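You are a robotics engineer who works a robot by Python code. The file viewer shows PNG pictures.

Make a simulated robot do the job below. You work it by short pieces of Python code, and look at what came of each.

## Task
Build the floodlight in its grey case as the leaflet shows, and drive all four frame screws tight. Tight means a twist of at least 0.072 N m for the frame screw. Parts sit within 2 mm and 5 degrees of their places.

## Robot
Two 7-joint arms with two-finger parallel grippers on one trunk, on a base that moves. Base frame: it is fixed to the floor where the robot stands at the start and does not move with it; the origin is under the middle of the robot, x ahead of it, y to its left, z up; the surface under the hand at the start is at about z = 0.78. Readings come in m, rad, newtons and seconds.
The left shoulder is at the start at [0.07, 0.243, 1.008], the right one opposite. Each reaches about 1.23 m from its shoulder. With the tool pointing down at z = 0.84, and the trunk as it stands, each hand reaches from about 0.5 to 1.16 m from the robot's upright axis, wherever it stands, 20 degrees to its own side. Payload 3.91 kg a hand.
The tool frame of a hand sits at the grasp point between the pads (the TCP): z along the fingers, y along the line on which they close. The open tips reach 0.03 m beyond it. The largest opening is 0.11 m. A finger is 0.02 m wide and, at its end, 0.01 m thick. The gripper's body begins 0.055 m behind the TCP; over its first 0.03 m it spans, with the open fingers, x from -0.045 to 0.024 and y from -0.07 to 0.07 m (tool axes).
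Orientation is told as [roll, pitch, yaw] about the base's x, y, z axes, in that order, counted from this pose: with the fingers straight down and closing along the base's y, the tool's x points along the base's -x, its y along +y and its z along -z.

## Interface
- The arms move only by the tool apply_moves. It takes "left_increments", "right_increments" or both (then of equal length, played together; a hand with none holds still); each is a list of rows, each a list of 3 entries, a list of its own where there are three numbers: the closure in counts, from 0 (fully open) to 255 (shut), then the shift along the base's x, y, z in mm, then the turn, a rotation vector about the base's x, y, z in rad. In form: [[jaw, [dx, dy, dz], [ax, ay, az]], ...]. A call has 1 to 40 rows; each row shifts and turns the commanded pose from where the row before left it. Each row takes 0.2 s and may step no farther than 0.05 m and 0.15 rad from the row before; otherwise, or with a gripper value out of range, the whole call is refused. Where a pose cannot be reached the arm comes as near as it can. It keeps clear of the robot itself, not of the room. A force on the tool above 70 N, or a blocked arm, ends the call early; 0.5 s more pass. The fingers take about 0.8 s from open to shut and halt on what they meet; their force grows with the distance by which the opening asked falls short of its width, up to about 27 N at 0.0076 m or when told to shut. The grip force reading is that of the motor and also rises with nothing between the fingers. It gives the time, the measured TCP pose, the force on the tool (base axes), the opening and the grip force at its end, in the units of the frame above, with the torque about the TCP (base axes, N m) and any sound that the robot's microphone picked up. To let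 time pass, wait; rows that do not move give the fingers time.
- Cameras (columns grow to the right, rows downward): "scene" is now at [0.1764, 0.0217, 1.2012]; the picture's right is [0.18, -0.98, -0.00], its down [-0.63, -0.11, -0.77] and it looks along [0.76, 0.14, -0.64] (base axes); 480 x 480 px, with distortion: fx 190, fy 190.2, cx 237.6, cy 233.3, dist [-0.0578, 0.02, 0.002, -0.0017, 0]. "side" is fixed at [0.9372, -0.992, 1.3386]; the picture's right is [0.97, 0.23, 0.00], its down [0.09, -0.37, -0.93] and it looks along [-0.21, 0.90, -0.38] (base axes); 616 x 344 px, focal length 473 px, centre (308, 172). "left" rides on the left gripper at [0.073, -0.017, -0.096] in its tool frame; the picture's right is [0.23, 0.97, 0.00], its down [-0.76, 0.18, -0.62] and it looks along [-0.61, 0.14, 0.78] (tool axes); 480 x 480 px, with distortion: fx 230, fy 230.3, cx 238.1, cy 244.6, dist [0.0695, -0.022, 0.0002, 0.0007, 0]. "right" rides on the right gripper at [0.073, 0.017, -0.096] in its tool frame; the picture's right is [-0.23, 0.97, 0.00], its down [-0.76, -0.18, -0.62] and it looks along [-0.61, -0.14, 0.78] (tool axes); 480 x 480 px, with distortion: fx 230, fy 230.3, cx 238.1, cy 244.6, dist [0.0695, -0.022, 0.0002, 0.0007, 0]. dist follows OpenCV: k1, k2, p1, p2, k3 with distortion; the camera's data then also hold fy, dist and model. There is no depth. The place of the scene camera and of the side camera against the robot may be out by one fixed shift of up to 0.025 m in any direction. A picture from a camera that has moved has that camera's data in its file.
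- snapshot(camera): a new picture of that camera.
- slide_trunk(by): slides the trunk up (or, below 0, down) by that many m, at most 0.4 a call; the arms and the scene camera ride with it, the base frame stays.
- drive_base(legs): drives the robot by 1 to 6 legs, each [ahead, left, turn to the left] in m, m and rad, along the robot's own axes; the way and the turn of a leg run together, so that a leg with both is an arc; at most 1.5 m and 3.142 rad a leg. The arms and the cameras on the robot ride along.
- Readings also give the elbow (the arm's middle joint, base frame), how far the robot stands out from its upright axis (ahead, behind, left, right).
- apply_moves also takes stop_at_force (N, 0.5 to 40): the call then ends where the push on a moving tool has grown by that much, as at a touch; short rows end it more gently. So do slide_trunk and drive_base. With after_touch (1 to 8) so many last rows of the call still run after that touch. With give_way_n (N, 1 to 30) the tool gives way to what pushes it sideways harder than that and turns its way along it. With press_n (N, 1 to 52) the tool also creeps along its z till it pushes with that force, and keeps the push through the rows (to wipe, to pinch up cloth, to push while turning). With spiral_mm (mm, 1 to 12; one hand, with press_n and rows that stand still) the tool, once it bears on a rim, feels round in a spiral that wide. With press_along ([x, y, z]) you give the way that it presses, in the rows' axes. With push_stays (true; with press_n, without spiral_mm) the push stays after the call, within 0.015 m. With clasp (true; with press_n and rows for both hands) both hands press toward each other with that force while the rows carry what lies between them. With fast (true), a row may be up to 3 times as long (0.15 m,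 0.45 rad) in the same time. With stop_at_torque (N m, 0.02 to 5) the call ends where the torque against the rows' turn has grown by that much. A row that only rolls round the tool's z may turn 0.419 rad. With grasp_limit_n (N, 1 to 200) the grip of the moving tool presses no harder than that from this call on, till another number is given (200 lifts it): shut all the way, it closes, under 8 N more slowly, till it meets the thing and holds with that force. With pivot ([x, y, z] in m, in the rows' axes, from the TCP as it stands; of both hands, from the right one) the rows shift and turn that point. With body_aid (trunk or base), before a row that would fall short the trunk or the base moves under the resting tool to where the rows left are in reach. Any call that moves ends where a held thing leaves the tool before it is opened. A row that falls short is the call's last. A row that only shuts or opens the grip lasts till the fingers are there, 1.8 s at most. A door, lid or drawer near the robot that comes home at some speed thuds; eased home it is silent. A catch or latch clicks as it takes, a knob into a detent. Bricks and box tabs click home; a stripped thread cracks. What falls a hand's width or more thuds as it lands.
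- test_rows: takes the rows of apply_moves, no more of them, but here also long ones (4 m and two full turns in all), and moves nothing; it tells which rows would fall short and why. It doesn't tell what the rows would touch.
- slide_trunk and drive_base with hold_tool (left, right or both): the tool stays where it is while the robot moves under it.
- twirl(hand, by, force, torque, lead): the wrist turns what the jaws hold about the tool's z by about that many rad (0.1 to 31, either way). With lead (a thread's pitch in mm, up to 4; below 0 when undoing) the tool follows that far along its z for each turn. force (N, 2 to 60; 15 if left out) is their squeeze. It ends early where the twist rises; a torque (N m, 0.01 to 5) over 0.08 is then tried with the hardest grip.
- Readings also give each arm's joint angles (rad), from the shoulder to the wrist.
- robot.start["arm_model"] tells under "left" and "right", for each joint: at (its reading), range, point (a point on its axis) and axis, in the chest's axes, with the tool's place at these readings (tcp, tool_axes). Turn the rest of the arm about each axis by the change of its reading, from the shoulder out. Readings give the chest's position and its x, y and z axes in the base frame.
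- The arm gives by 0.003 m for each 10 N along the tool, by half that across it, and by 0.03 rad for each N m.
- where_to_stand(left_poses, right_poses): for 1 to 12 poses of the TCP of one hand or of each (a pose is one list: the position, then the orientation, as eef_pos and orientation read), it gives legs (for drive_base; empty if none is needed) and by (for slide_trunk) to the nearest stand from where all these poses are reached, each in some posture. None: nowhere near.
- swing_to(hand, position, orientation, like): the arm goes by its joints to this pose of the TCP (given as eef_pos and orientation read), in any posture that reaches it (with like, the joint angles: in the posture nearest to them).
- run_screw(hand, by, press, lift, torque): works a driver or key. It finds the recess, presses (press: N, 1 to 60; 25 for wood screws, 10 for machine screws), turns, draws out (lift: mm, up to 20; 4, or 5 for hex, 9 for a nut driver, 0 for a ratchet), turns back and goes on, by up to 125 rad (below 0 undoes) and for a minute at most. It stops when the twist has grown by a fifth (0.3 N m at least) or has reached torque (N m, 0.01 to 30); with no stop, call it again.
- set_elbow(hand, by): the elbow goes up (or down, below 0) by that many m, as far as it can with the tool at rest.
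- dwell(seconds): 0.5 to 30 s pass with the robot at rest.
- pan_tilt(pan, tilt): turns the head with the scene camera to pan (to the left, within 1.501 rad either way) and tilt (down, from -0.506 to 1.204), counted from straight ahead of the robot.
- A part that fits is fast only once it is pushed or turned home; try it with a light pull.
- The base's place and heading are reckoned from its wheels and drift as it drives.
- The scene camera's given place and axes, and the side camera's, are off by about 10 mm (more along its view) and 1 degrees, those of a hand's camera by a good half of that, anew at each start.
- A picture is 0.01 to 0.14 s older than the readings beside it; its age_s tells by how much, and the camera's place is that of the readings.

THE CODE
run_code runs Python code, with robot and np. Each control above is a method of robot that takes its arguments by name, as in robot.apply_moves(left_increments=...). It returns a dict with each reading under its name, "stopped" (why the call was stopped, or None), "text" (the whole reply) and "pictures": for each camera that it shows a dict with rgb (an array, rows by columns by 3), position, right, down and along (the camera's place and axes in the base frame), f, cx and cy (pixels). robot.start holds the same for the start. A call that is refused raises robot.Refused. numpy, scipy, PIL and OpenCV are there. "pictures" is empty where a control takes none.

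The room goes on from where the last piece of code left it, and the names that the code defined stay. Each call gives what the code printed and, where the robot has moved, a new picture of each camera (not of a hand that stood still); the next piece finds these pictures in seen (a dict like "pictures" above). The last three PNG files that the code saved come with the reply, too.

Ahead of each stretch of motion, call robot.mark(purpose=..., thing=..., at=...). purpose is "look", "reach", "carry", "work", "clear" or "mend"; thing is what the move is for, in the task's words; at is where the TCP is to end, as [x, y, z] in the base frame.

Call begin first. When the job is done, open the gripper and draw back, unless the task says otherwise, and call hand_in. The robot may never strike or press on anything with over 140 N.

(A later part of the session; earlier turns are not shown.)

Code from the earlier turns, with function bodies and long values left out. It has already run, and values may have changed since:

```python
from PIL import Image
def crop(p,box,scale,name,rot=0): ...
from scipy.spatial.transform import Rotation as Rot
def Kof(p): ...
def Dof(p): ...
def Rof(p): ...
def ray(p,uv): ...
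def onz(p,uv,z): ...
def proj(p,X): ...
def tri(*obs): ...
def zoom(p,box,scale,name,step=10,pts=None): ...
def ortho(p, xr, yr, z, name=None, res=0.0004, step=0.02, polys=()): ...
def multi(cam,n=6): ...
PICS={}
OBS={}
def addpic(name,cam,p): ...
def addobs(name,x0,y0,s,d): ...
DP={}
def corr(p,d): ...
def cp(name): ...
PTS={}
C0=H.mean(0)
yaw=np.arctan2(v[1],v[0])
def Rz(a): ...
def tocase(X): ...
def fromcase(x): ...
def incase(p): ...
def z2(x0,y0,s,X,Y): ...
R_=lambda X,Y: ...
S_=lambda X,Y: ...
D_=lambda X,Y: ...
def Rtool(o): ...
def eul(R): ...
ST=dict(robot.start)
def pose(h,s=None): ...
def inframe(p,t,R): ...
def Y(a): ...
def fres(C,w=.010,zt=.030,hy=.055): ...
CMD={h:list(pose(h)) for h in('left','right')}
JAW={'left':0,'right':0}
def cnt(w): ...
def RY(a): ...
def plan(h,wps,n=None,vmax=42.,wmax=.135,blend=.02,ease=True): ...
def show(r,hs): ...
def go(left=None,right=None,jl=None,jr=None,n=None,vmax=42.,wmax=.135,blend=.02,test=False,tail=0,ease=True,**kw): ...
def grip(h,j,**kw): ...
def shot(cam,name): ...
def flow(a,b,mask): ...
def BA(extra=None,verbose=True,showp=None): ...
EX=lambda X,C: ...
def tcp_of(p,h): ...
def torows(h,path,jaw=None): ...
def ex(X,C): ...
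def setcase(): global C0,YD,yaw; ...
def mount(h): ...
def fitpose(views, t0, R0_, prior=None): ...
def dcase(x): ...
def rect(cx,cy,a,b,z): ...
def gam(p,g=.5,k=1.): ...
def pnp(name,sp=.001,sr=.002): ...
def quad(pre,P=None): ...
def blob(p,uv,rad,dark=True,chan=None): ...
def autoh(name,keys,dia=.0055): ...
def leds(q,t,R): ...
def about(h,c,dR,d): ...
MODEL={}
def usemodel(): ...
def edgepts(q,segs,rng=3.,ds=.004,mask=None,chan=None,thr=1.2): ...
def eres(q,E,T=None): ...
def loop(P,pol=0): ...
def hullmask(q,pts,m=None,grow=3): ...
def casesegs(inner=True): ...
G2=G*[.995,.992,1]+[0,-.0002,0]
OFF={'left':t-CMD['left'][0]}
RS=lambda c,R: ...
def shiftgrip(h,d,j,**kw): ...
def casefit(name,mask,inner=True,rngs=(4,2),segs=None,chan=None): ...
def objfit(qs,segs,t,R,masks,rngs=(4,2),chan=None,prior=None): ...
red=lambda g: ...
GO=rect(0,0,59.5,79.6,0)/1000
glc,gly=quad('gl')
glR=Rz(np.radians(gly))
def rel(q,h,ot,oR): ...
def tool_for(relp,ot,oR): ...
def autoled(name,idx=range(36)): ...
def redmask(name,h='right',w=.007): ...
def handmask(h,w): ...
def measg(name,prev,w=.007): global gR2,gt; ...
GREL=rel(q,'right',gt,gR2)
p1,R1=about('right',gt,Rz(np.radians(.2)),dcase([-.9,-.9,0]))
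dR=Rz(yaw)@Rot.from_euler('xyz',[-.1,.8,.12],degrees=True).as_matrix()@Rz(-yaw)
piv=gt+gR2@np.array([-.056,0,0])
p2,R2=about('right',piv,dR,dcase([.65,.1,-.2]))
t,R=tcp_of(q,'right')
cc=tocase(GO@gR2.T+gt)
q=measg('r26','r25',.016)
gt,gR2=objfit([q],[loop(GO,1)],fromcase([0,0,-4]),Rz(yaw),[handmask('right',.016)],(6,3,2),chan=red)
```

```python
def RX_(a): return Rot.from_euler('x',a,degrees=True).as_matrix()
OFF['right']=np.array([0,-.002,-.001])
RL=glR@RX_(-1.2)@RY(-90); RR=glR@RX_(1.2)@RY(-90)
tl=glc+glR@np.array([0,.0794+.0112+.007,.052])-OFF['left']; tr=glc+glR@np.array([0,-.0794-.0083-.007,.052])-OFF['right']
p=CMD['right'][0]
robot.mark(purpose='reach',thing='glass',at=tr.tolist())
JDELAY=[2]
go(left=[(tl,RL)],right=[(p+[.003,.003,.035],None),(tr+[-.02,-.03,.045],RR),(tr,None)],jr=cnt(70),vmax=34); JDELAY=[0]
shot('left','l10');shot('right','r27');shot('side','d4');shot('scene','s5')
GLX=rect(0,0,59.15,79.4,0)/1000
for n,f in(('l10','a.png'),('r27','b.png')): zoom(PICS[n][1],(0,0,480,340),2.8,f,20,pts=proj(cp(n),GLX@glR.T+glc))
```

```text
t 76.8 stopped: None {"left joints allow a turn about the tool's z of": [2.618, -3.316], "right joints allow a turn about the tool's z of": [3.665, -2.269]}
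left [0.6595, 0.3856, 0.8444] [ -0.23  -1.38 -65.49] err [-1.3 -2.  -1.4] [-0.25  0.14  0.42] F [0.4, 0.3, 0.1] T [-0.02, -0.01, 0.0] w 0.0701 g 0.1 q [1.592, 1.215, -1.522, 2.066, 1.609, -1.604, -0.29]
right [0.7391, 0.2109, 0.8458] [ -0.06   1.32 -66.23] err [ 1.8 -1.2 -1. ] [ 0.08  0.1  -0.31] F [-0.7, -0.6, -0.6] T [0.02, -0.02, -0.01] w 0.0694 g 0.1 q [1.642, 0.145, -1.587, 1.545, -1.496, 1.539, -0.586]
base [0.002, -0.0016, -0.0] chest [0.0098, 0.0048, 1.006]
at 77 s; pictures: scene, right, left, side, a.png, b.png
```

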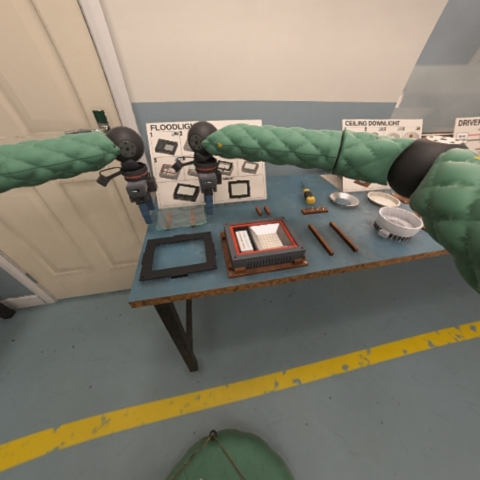

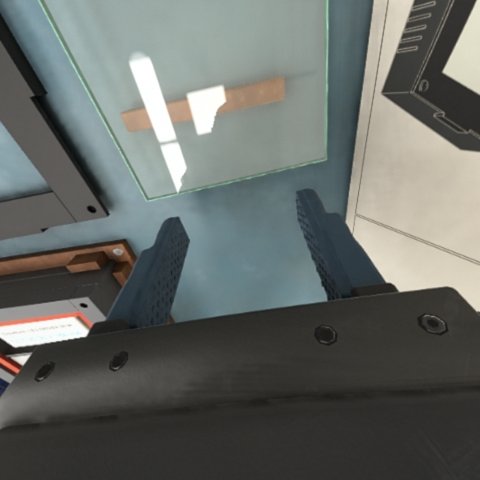

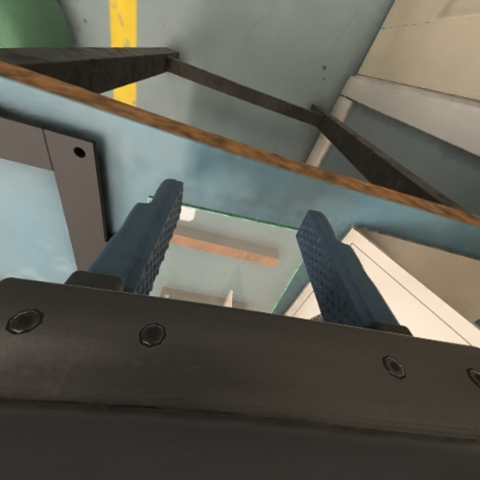

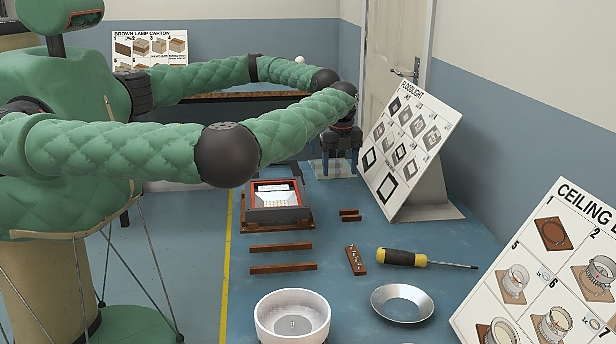

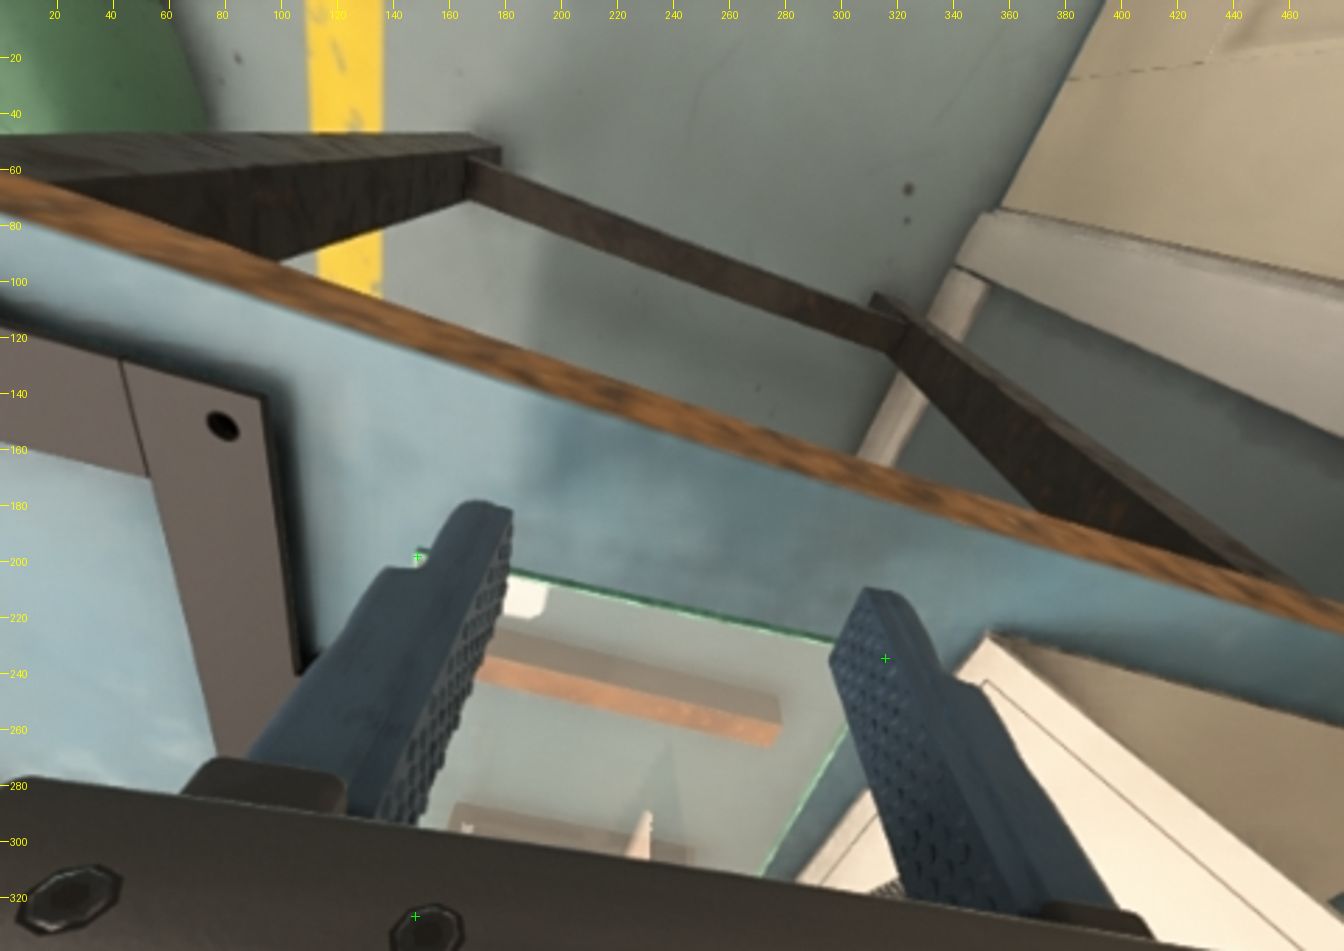

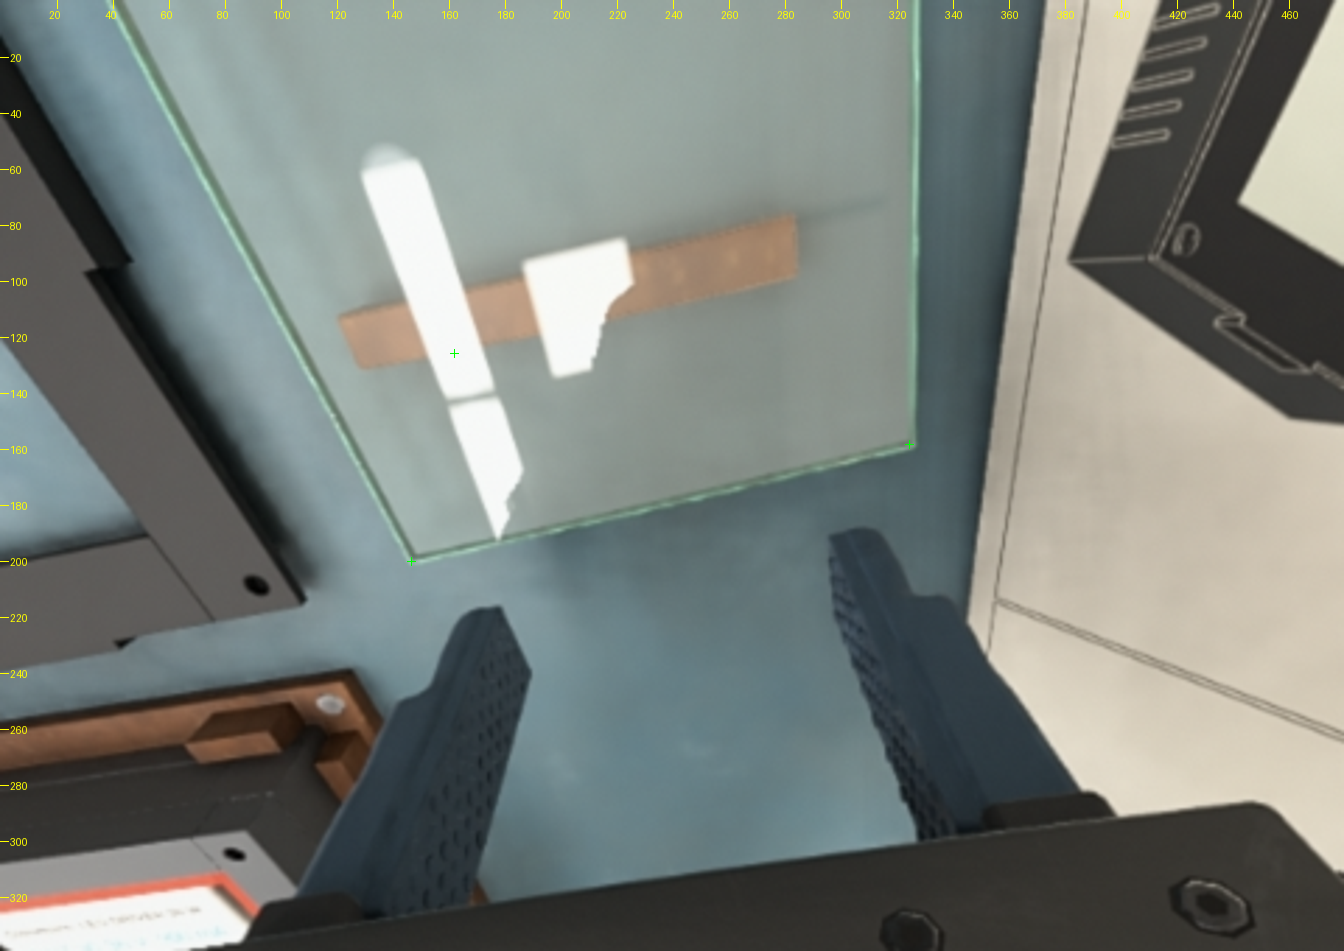

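```python
addobs('r27',0,0,2.8,dict(glNR=(410,563),glFR=(917,446),fhFR=(257,585),fFR=(303,604),jFL=(330.5,704.5),hFL=(234,854),fiFR=(146,537)))
addobs('l10',0,0,2.8,dict(fhFL=(222.5,426),fFL=(260,400),fiFL=(150,479),glNL=(414,553),lfL=(987,635)))
addobs('l9',0,0,2.8,dict(fhFL=(273,404),fFL=(307,380),fiFL=(208,451),glNL=(437,519),lfL=(948,598)))
addobs('left0',0,0,3.5,dict(lfL=(1123,337)));addobs('scene0',130,180,5.5,dict(lfL=(156,164),fiFL=(133,356),fiFR=(399,322),fiNR=(416,457),fiNL=(115,500),fNL=(46,555),fhNL=(64,536)))
OLD={k:OBS.pop(k) for k in list(OBS) if k[0] in('l5','l6','l7','l8','r22','r23','r24','r25','r26')}
BA(EX,showp=('gl','f','lf')); setcase(); usemodel(); glc,gly=quad('gl'); glR=Rz(np.radians(gly))
LED=fromcase((G2@Rz(np.radians(-.33)).T)*1000+[-.25,-25.05,-23.4])
for i in range(36): PTS['L%d'%i]=LED[i]
for h,n in(('left','l10'),('right','r27')):
    t,R=tcp_of(cp(n),h); print(h,(t-glc)@glR*1000,Rot.from_matrix(glR.T@R@RY(-90).T).as_euler('xyz',degrees=True),(t-CMD[h][0])*1000)
ortho(inframe(cp('l10'),glc,glR),(-.07,.07),(0,.11),0,'a.png',res=.00015,step=.01,polys=[GLX]);
ortho(inframe(cp('r27'),glc,glR),(-.07,.07),(-.11,0),0,'b.png',res=.00015,step=.01,polys=[GLX]);
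zoom(PICS['s5'][1],(90,120,240,245),8,'c.png',10)
```

```text
l1 rms 0.14 [] [-1.1 -1.8 -0.4 -0.2 -0.6 -0.9]
l10 rms 0.12 [] [ 0.1 -0.   1.2 -0.2  0.   0.7]
l4 rms 0.15 [] [-1.4 -0.7 -1.6  1.  -1.1  0.1]
l9 rms 0.11 [] [-0.2  0.1  0.  -0.2 -0.4 -0.4]
left0 rms 0.31 [('rNR', [-0.6, -0.9])] [-0.9  0.  -0.2  1.1 -1.  -0. ]
r1 rms 0.10 [] [ 0.8  0.2 -0.3 -2.2 -0.5 -0.5]
r10 rms 0.21 [] [ 0.8 -0.  -0.3 -1.5 -0.2  0.8]
r12 rms 0.10 [] [-0.5 -0.4 -0.5  0.8 -1.   0.4]
r13 rms 0.35 [('iNR', [-1.0, 0.1])] [ 1.  -0.1 -0.2  0.3 -0.3  0.8]
r16 rms 0.26 [] [-0.9 -0.3 -0.1 -0.2  1.   0.5]
r17 rms 0.15 [] [-0.5 -0.1  0.   0.5 -0.8  0.6]
r2 rms 0.10 [] [ 0.  -0.2 -0.1  0.5  0.6 -0.3]
r27 rms 0.17 [] [-0.2 -0.5  0.7  0.6 -0.6 -1.1]
r3 rms 0.12 [] [ 0.7 -1.7 -0.4  1.8  1.2  0.7]
r5 rms 0.29 [('iNL', [-0.9, 0.6])] [ 0.3  0.6  0.2 -0.4  1.9 -0.2]
r6 rms 0.20 [] [-0.3  0.2 -0.2 -0.4  0.9 -0.2]
r7 rms 0.14 [] [ 0.1  0.2 -0.9  0.4  0.9 -0.8]
r8 rms 0.20 [] [ 0.3 -0.  -0.6  0.5 -2.1 -0.9]
r9 rms 0.22 [] [ 0.1 -1.1  0.   0.4 -0.4  0.4]
right0 rms 0.18 [] [ 0.4 -0.3 -0.3  0.9  0.7 -0.3]
scene0 rms 0.35 [('glFR', [-0.9, -1.0]), ('jNL', [-0.5, -1.2])] [ 0.   0.   0.  -0.1  0.2  0.1]
side0 rms 0.27 [('s1', [0.1, 0.9])] [ 0.   0.  -0.  -0.  -0.2 -0. ]
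scene [13.8  8.8 44.6 -4.9  9.9  4.5] +- [1.6 1.8 1.2 3.2 3.  2.5]
side [  9.   19.  -12.2  -2.3  -9.2  -1. ] +- [2.2 2.1 2.3 2.5 2.6 2.8]
left [-3.6 -0.5 12.3 -0.1  0.8 -7.8] +- [0.3 0.3 0.4 2.1 1.8 1.5]
right [ 0.2 -3.2  4.   0.3 -3.2  1. ] +- [0.2 0.3 0.4 1.4 1.4 1.2]
fFL [573.2 354.1 787.3] [0.5 0.6 0.6]
fFR [646.3 178.3 787.1] [0.3 0.3 0.5]
fNR [507.8 121.3 787.3] [0.4 0.4 0.6]
fhFL [568.7 343.7 787.3] [0.6 0.6 0.6]
fhFR [636.  182.4 787.4] [0.4 0.3 0.5]
fhNR [511.7 131.5 787.3] [0.4 0.4 0.6]
fiFL [559.6 321.9 787.3] [0.6 0.7 0.6]
fiFR [612.7 190.8 787.2] [0.5 0.4 0.6]
glFL [720.7 393.4 794.3] [0.6 0.7 0.6]
glFR [785.7 248.7 794.2] [0.4 0.4 0.6]
glNL [611.8 345.5 794.3] [0.5 0.6 0.6]
glNR [677.1 200.4 794.4] [0.3 0.3 0.5]
lfL [745.6 410.3 780.6] [0.7 0.5 0.9]
lfR [895.8  17.  782.1] [0.5 0.4 0.7]
case [0.6085 0.0192 0.8277] 21.044654303857687 0.13457436670723041 0.17444165043733917
gl [0.6989 0.297  0.7943] 24.054606715493332 118.8903210149424 158.93335693777925
left [ 0.3217 97.5132 49.2259] [-1.3619  0.1348  0.3877] [-1.4244 -1.4514 -2.2706]
right [  1.6454 -95.3669  50.8943] [ 1.3943 -0.003  -0.2319] [ 1.9374 -1.4789 -1.6023]
at 77 s; pictures: a.png, b.png, c.png
```

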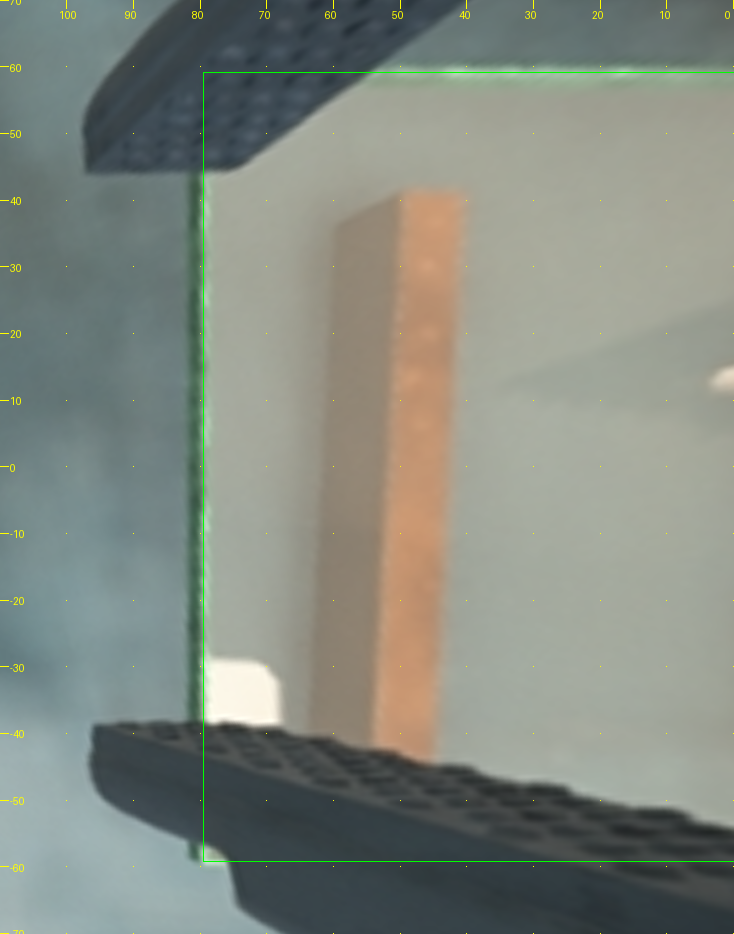

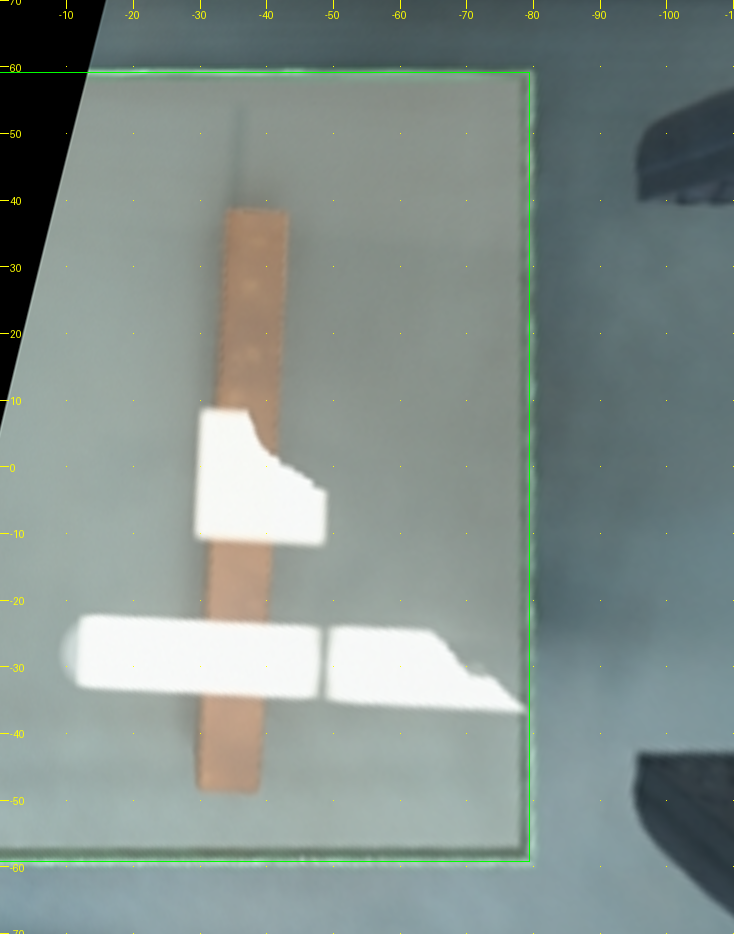

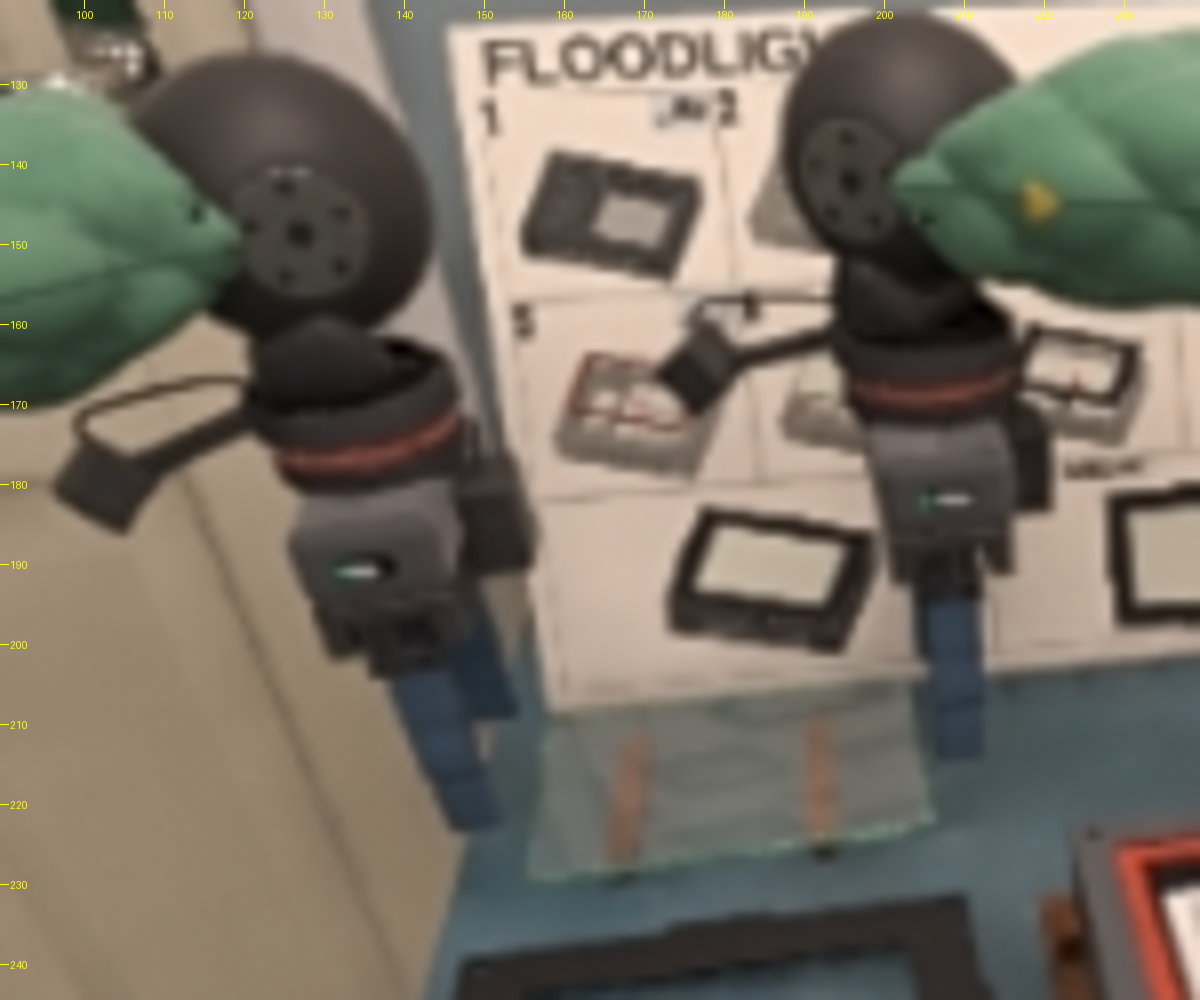

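```python
def dg(x): return glR@np.array(x,float)/1000
pl=CMD['left'][0]+dg([-.3,-3.8,-19.9]); pr=CMD['right'][0]+dg([-1.6,4.2,-22.2])
robot.mark(purpose='reach',thing='glass',at=pr.tolist())
r=go(left=[(pl,Rz(np.radians(-.39))@CMD['left'][1])],right=[(pr,Rz(np.radians(.23))@CMD['right'][1])],vmax=6,stop_at_force=4)
shot('left','l11');shot('right','r28')
GLX=rect(0,0,59.45,79.6,0)/1000
for n,f in(('l11','a.png'),('r28','b.png')): zoom(PICS[n][1],(0,0,480,340),2.8,f,20)
```

```text
t 78.2 stopped: None {"left joints allow a turn about the tool's z of": [2.618, -3.316], "right joints allow a turn about the tool's z of": [4.189, -2.269]}
left [0.6622, 0.3825, 0.8234] [ -0.23  -1.26 -66.06] err [ 0.1 -1.5 -2.5] [-0.15  0.19  0.24] F [-1.2, -0.2, 0.2] T [-0.02, -0.01, 0.01] w 0.0701 g 0.0 q [1.564, 1.21, -1.529, 2.066, 1.585, -1.578, -0.295]
right [0.7364, 0.2142, 0.8225] [ -0.11   1.43 -65.78] err [ 2.3 -1.  -2.1] [ 0.16  0.2  -0.08] F [0.3, -0.8, 0.0] T [0.05, -0.01, -0.02] w 0.0694 g 0.1 q [1.62, 0.138, -1.602, 1.548, -1.517, 1.522, -0.586]
base [0.002, -0.0016, -0.0] chest [0.0099, 0.0047, 1.006]
at 78 s; pictures: scene, right, left, side, a.png, b.png
```

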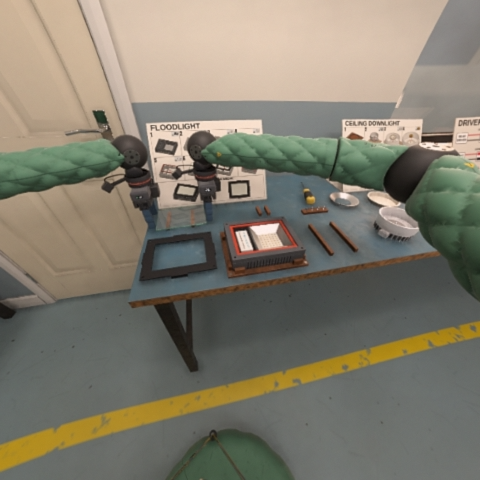

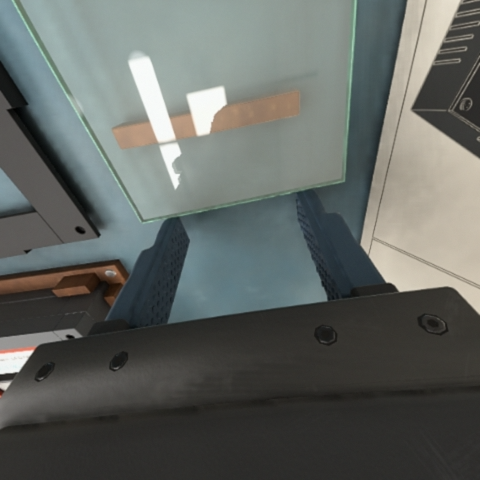

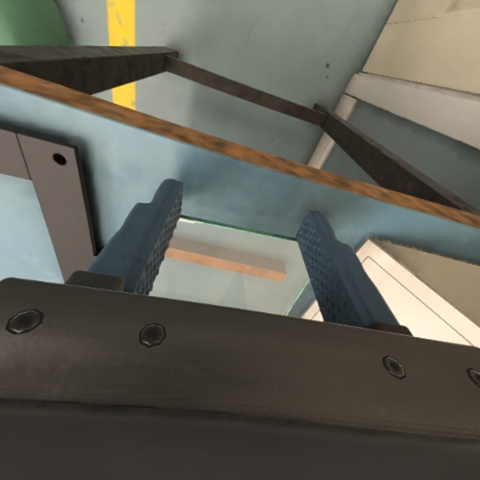

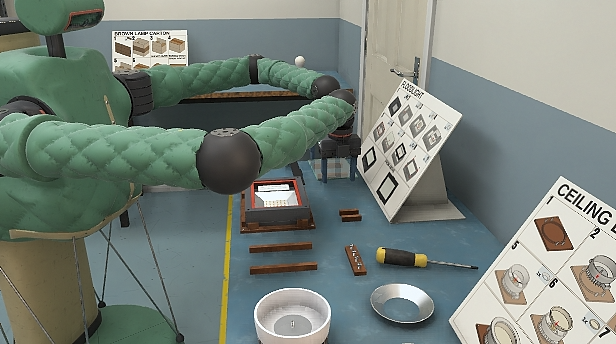

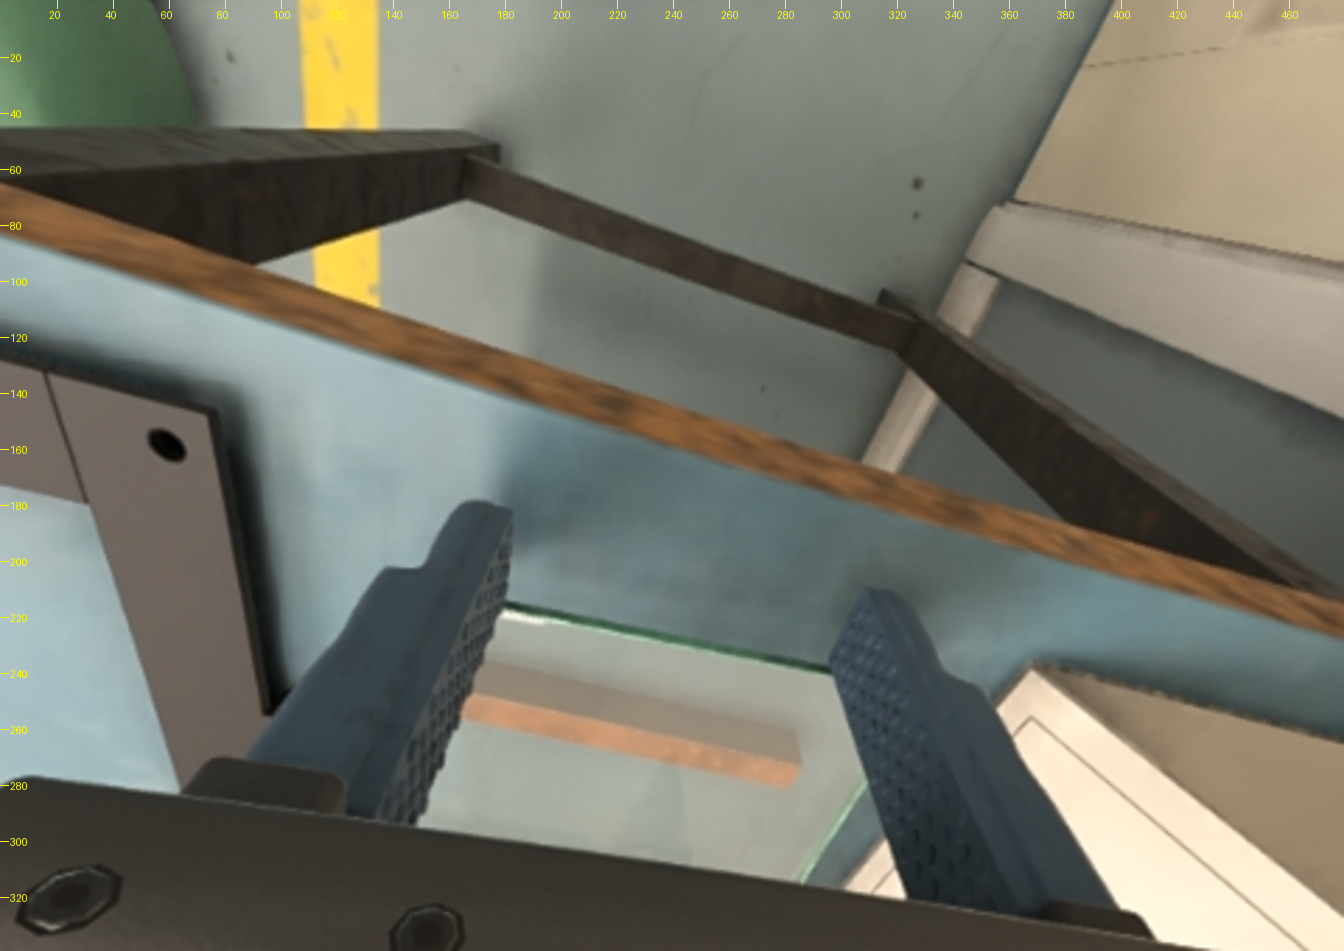

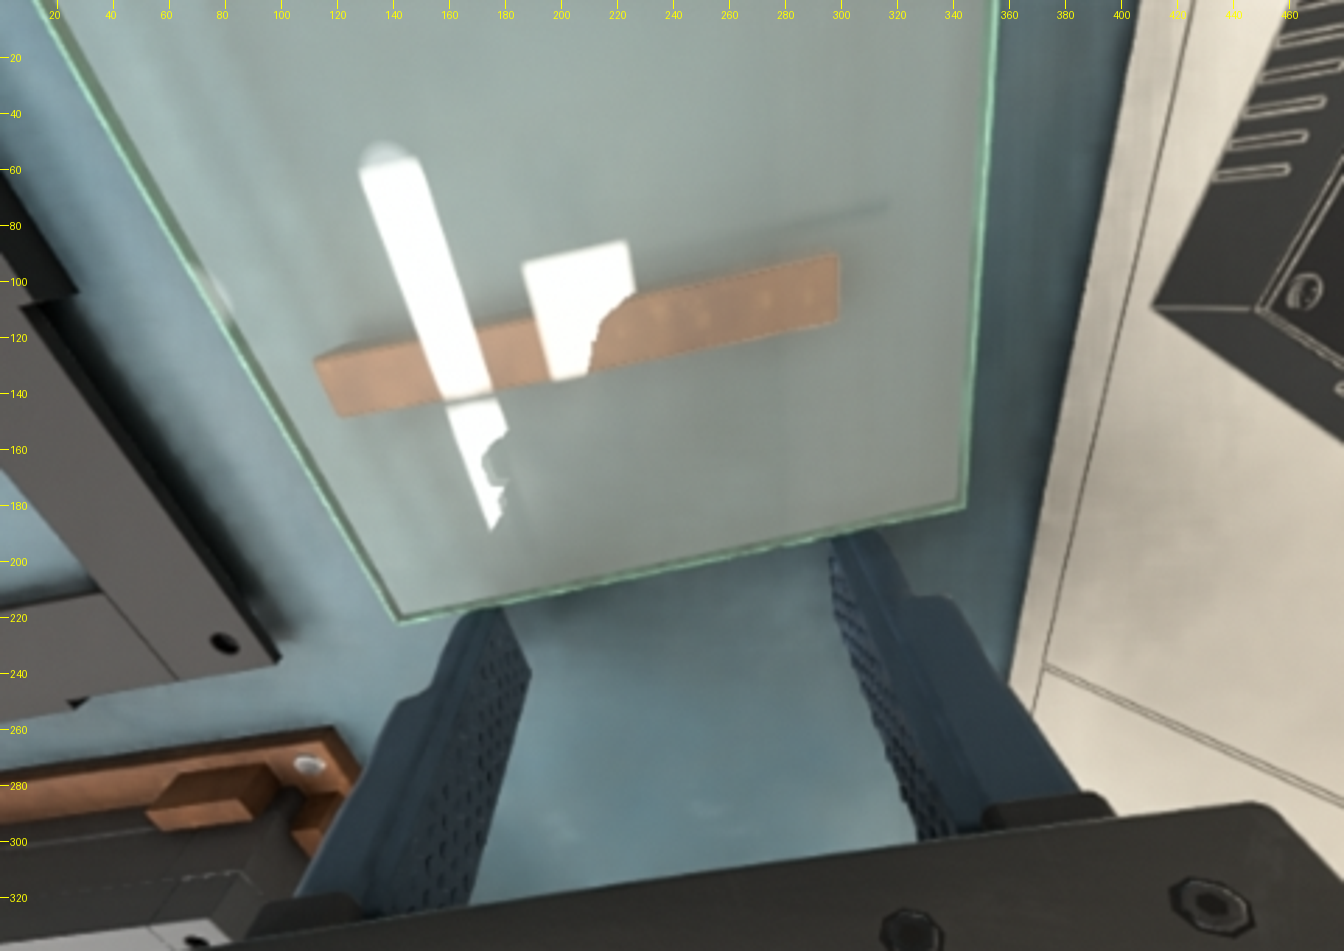

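```python
addobs('r28',0,0,2.8,dict(glNR=(398,626),glFR=(966,507),fhFR=(225,644),fFR=(277,662),jFL=(309.5,764.5),fiFR=(103,592)))
addobs('l11',0,0,2.8,dict(fhFL=(167,445),fFL=(208,416),fiFL=(89,505),lfL=(1032,668)))
for h,n in(('left','l11'),('right','r28')):
    t,R=tcp_of(pnp(n,.002,.002),h); print(h,(t-glc)@glR*1000,Rot.from_matrix(glR.T@R@RY(-90).T).as_euler('xyz',degrees=True),(t-CMD[h][0])*1000)
```

```text
l11 pnp [-1.4  0.3 -0.9 -0.  -0.2  0.2] {'fhFL': 0.2, 'fFL': 0.2, 'fiFL': 0.1, 'lfL': 0.0}
left [-0.5468 93.4996 29.3445] [-1.3375  0.2778 -0.0703] [-1.8565 -1.8782 -2.252 ]
r28 pnp [-1.  -0.2 -0.8  0.8  0.3 -1.2] {'glNR': 0.6, 'glFR': 0.1, 'fhFR': 0.6, 'fFR': 0.7, 'jFL': 0.2, 'fiFR': 0.7}
right [ -0.7398 -90.712   28.03  ] [1.3847 0.1294 0.2537] [ 1.035  -1.3835 -2.2665]
at 78 s; pictures: none, as the robot has not moved
```

```python
robot.mark(purpose='reach',thing='glass',at=(CMD['right'][0]+dg([0,3,0])).tolist())
Z=[0,0,0]
piv=((pose('left')[0]-pose('right')[0])/2+[0,0,-.03]).tolist()
r=robot.apply_moves(left_increments=[[JAW['left'],Z,Z]]*6,right_increments=[[JAW['right'],Z,Z]]*6,clasp=True,press_n=12,pivot=piv); ST.update(r); show(r,['left','right'])
shot('left','l12');shot('right','r29')
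zoom(PICS['l12'][1],(0,100,400,330),3.2,'a.png',20);zoom(PICS['r29'][1],(0,100,400,330),3.2,'b.png',20)
```

```text
t 79.6 stopped: None {'left_mean force': [-3.74, 8.71, 0.21], 'right_mean force': [3.75, -8.53, -0.01], "left joints allow a turn about the tool's z of": [2.618, -3.316], "right joints allow a turn about the tool's z of": [4.189, -2.269]}
left [0.6637, 0.3804, 0.8247] [ -0.23  -0.69 -65.95] err [ 1.6 -3.6 -1.2] [0.38 0.42 0.36] F [-3.3, 10.1, 0.4] T [0.25, 0.22, -0.1] w 0.0701 g 0.1 q [1.564, 1.201, -1.529, 2.063, 1.581, -1.588, -0.288]
right [0.7346, 0.2157, 0.8234] [ -0.06   0.92 -65.83] err [ 0.5  0.5 -1.2] [-0.28 -0.06 -0.14] F [5.2, -9.2, 2.5] T [-0.32, -0.04, 0.02] w 0.0694 g 0.0 q [1.621, 0.134, -1.606, 1.546, -1.518, 1.525, -0.579]
base [0.002, -0.0016, -0.0] chest [0.0098, 0.0048, 1.006]
at 80 s; pictures: scene, side, a.png, b.png
```

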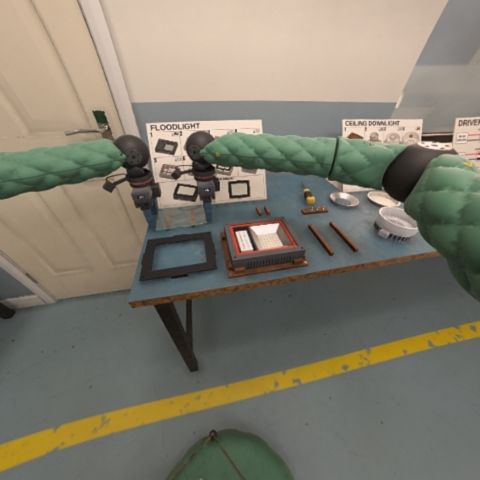

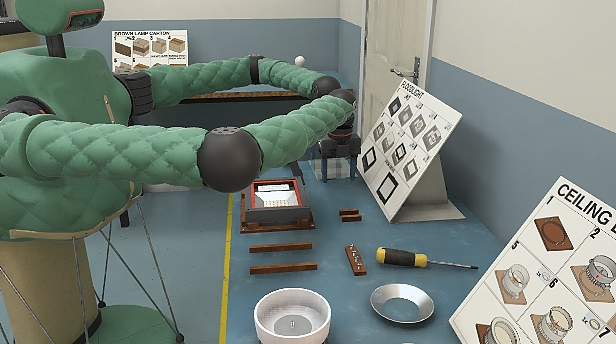

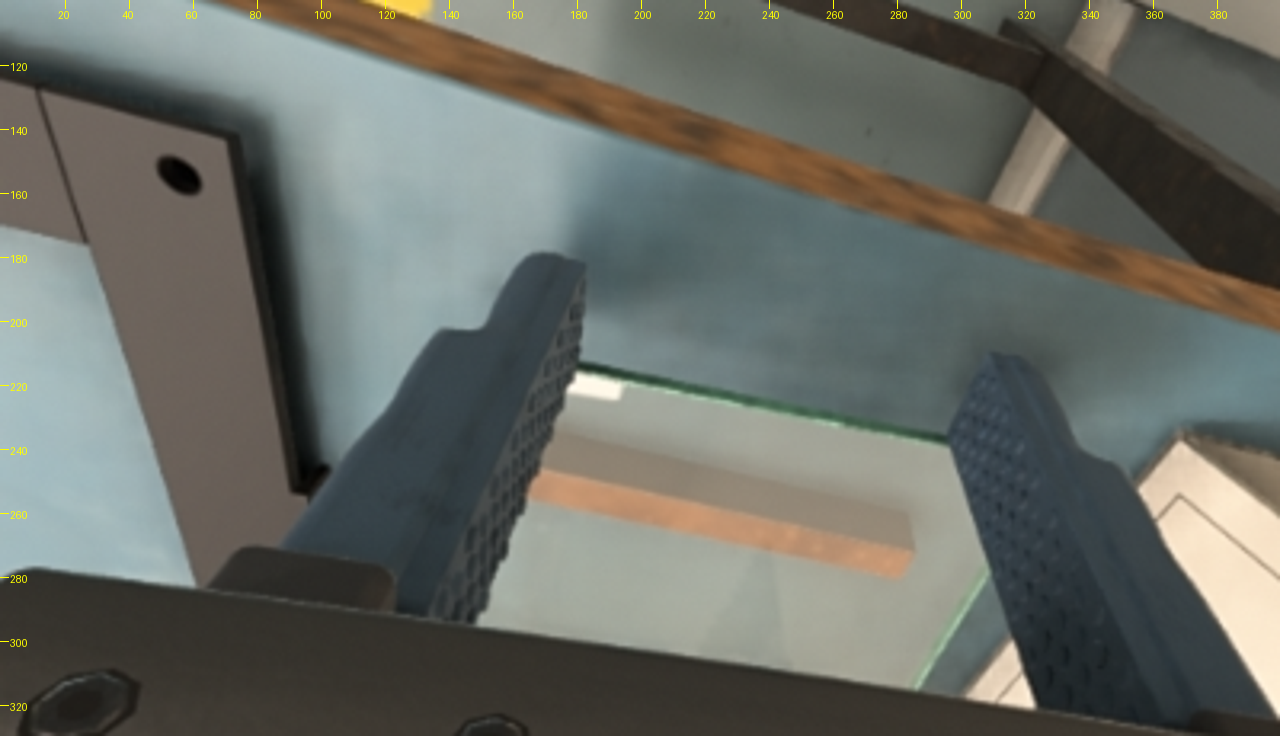

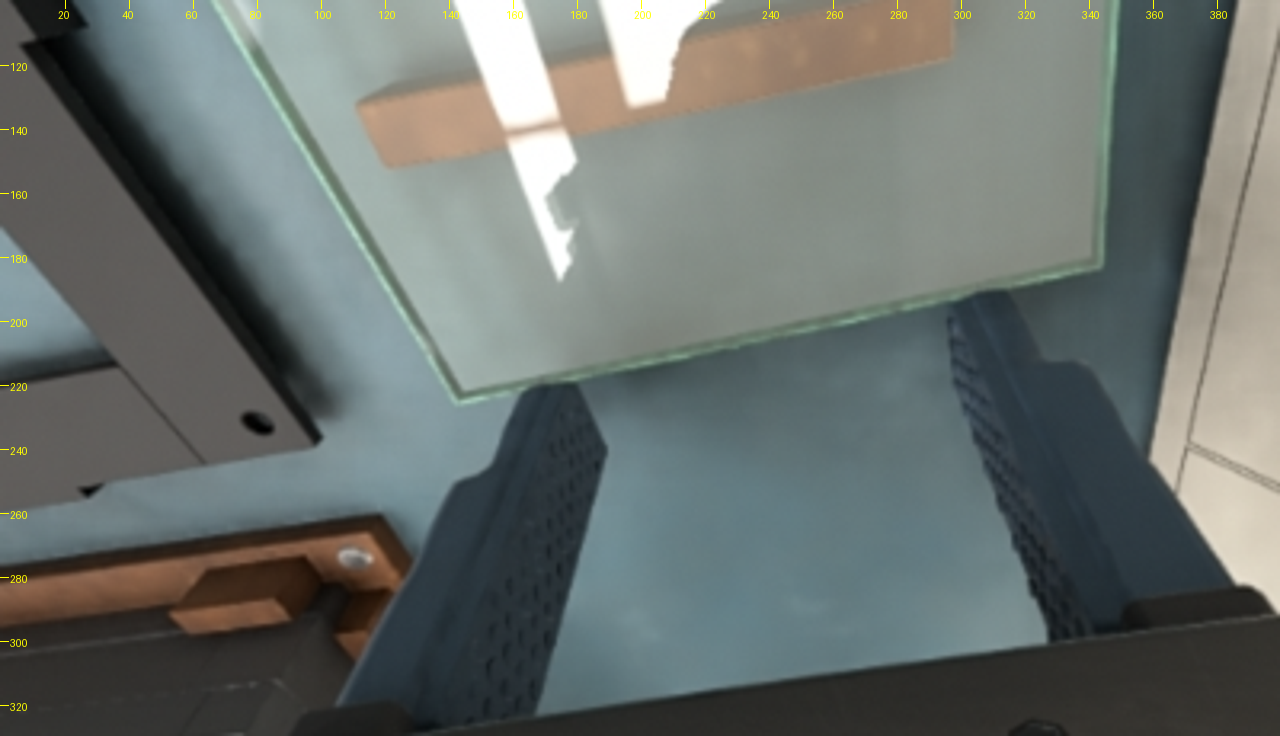

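```python
def clasp_rows(steps,force=12,**kw):
    piv=((pose('left')[0]-pose('right')[0])/2+[0,0,-.03]).tolist()
    rows={h:[[float(JAW[h]),[float(x) for x in d],[float(x) for x in a]] for d,a in steps] for h in('left','right')}
    r=robot.apply_moves(left_increments=rows['left'],right_increments=rows['right'],clasp=True,press_n=force,pivot=piv,**kw); ST.update(r)
    for h in CMD: CMD[h]=list(pose(h))
    show(r,['left','right']); return r
robot.mark(purpose='carry',thing='glass',at=(pose('right')[0]+[0,0,.012]).tolist())
r=clasp_rows([([0,0,z],Z) for z in(1.5,3,3,3,1.5)])
shot('left','l13');shot('right','r30')
Image.fromarray(np.vstack([PICS[n][1]['rgb'][v:v+80,120:360] for n,v in(('l12',180),('l13',180),('r29',165),('r30',165))])).resize((960,1280),Image.BICUBIC).save('a.png')
```

```text
t 81.0 stopped: None {"left joints allow a turn about the tool's z of": [2.618, -3.316], "right joints allow a turn about the tool's z of": [4.189, -2.269]}
left [0.6616, 0.3801, 0.8366] [ -0.06  -0.69 -65.78] err [0. 0. 0.] [0. 0. 0.] F [-3.3, 12.3, -0.4] T [0.38, 0.11, 0.0] w 0.0701 g 0.4 q [1.574, 1.199, -1.518, 2.063, 1.593, -1.607, -0.284]
right [0.7344, 0.2149, 0.8346] [  0.11   1.03 -65.78] err [0. 0. 0.] [0. 0. 0.] F [5.2, -12.3, -2.4] T [-0.36, -0.14, 0.09] w 0.0694 g 0.0 q [1.632, 0.134, -1.597, 1.548, -1.511, 1.534, -0.581]
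base [0.002, -0.0016, -0.0] chest [0.01, 0.0047, 1.006]
at 81 s; pictures: scene, right, left, side, a.png
```

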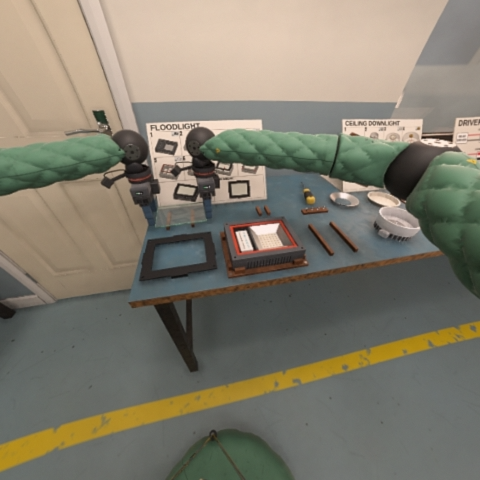

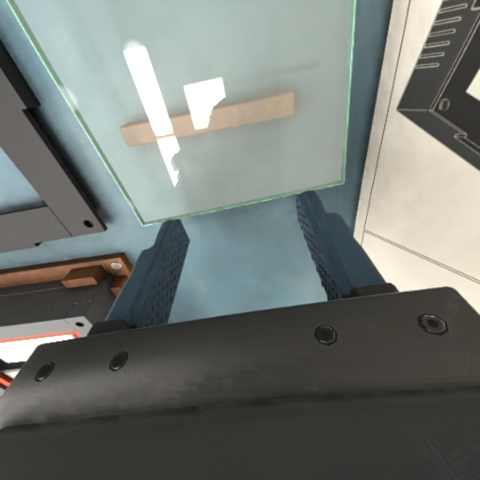

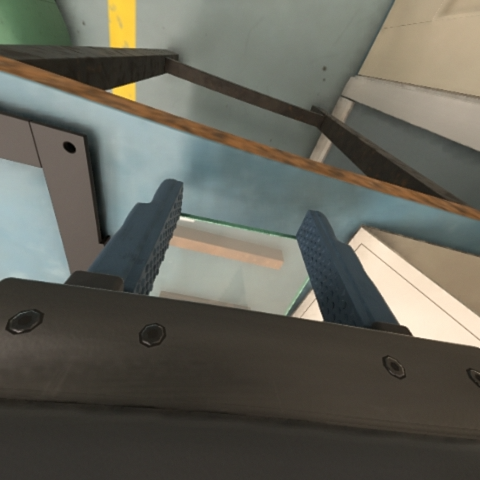

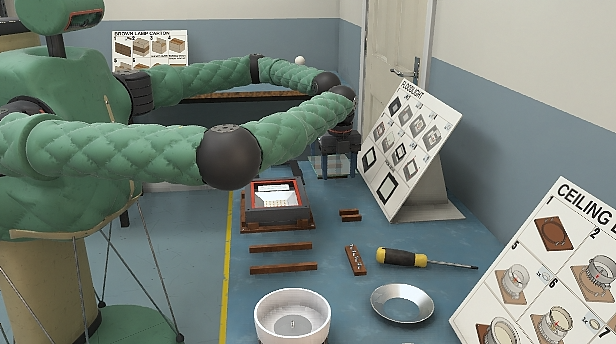

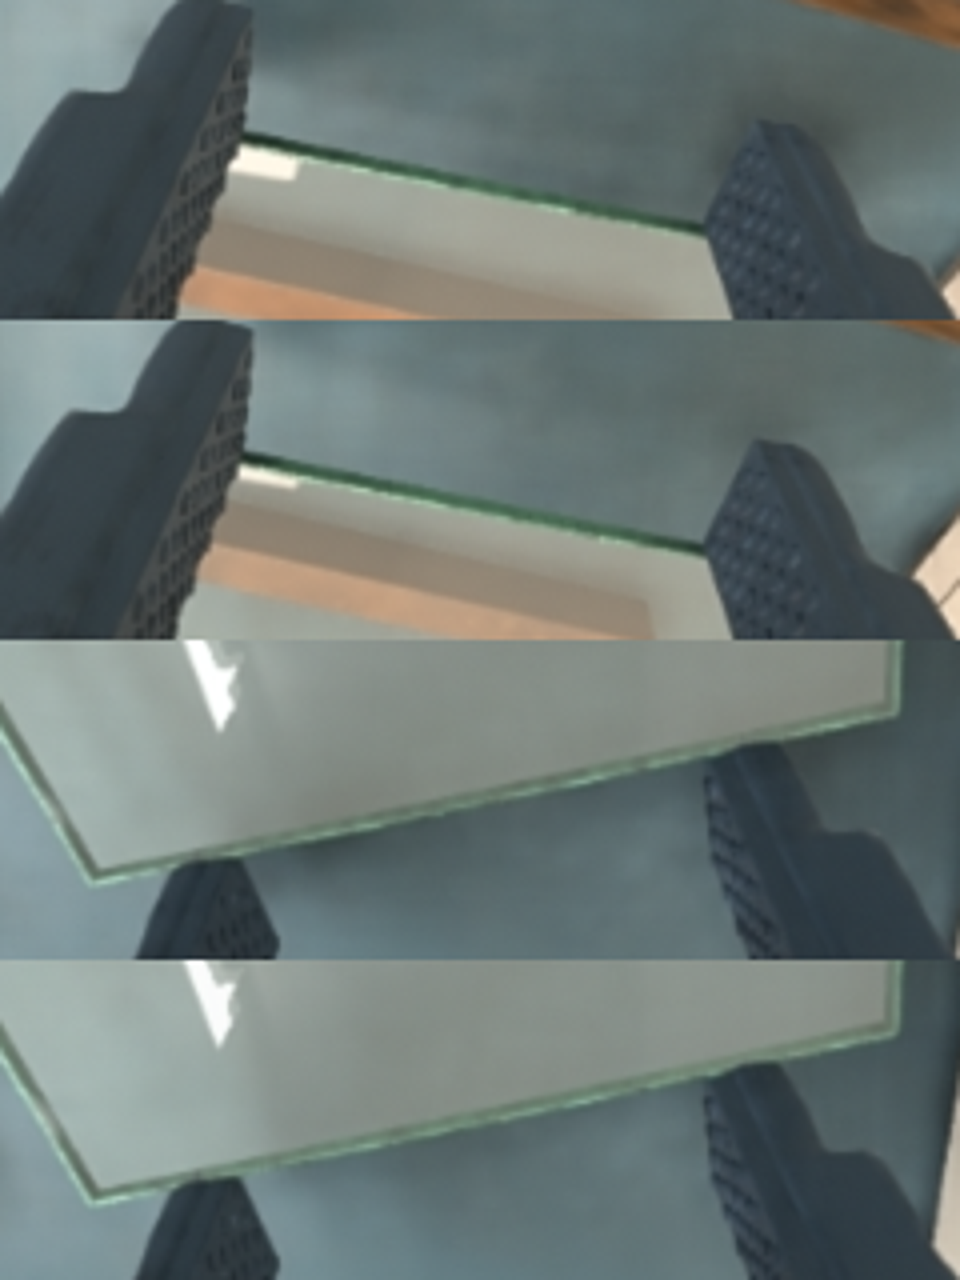

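```python
n=36; s=np.linspace(0,1,n+1)
def sm(x): x=np.clip(x,0,1); return x*x*(3-2*x)
D=(C0-glc)*1000+[.7,1.0,0]; hs=sm((s-.08)/.92); vs=sm(s/.28)
Pth=np.stack([D[0]*hs,D[1]*hs,41*vs],1); ang=np.radians(YD-gly-.2)*hs
steps=[(Pth[i+1]-Pth[i],[0,0,ang[i+1]-ang[i]]) for i in range(n)]
print(robot.test_rows(**{h+'_increments':[[float(JAW[h]),d.tolist(),list(a)] for d,a in steps] for h in CMD})['text'])
robot.mark(purpose='carry',thing='glass',at=(pose('right')[0]+Pth[-1]/1000).tolist())
r=clasp_rows(steps,14)
shot('left','l14');shot('right','r31')
for n,f in(('l14','a.png'),('r31','b.png')): zoom(PICS[n][1],(0,0,480,340),2.8,f,20,pts=proj(cp(n),[PTS[k] for k in MODEL if k[0]=='h']))
```

```text
every row is in reach
t 88.6 stopped: None {"left joints allow a turn about the tool's z of": [3.142, -2.618], "right joints allow a turn about the tool's z of": [3.491, -2.443]}
left [0.59, 0.0744, 0.8784] [ -0.06  -3.55 -68.93] err [0. 0. 0.] [0. 0. 0.] F [-4.2, 10.4, 1.3] T [-1.15, -0.47, 0.15] w 0.0701 g 0.0 q [1.569, 0.728, -1.421, 2.213, 1.634, -1.632, 0.284]
right [0.6282, -0.0334, 0.8754] [  0.11   3.5  -69.67] err [0. 0. 0.] [0. 0. 0.] F [3.5, -10.2, -1.8] T [1.1, 0.47, -0.21] w 0.0694 g 0.1 q [1.648, 0.637, -1.524, 2.084, -1.454, 1.566, -0.476]
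base [0.002, -0.0016, -0.0] chest [0.0093, 0.0001, 1.0058]
at 89 s; pictures: scene, right, left, side, a.png, b.png
```

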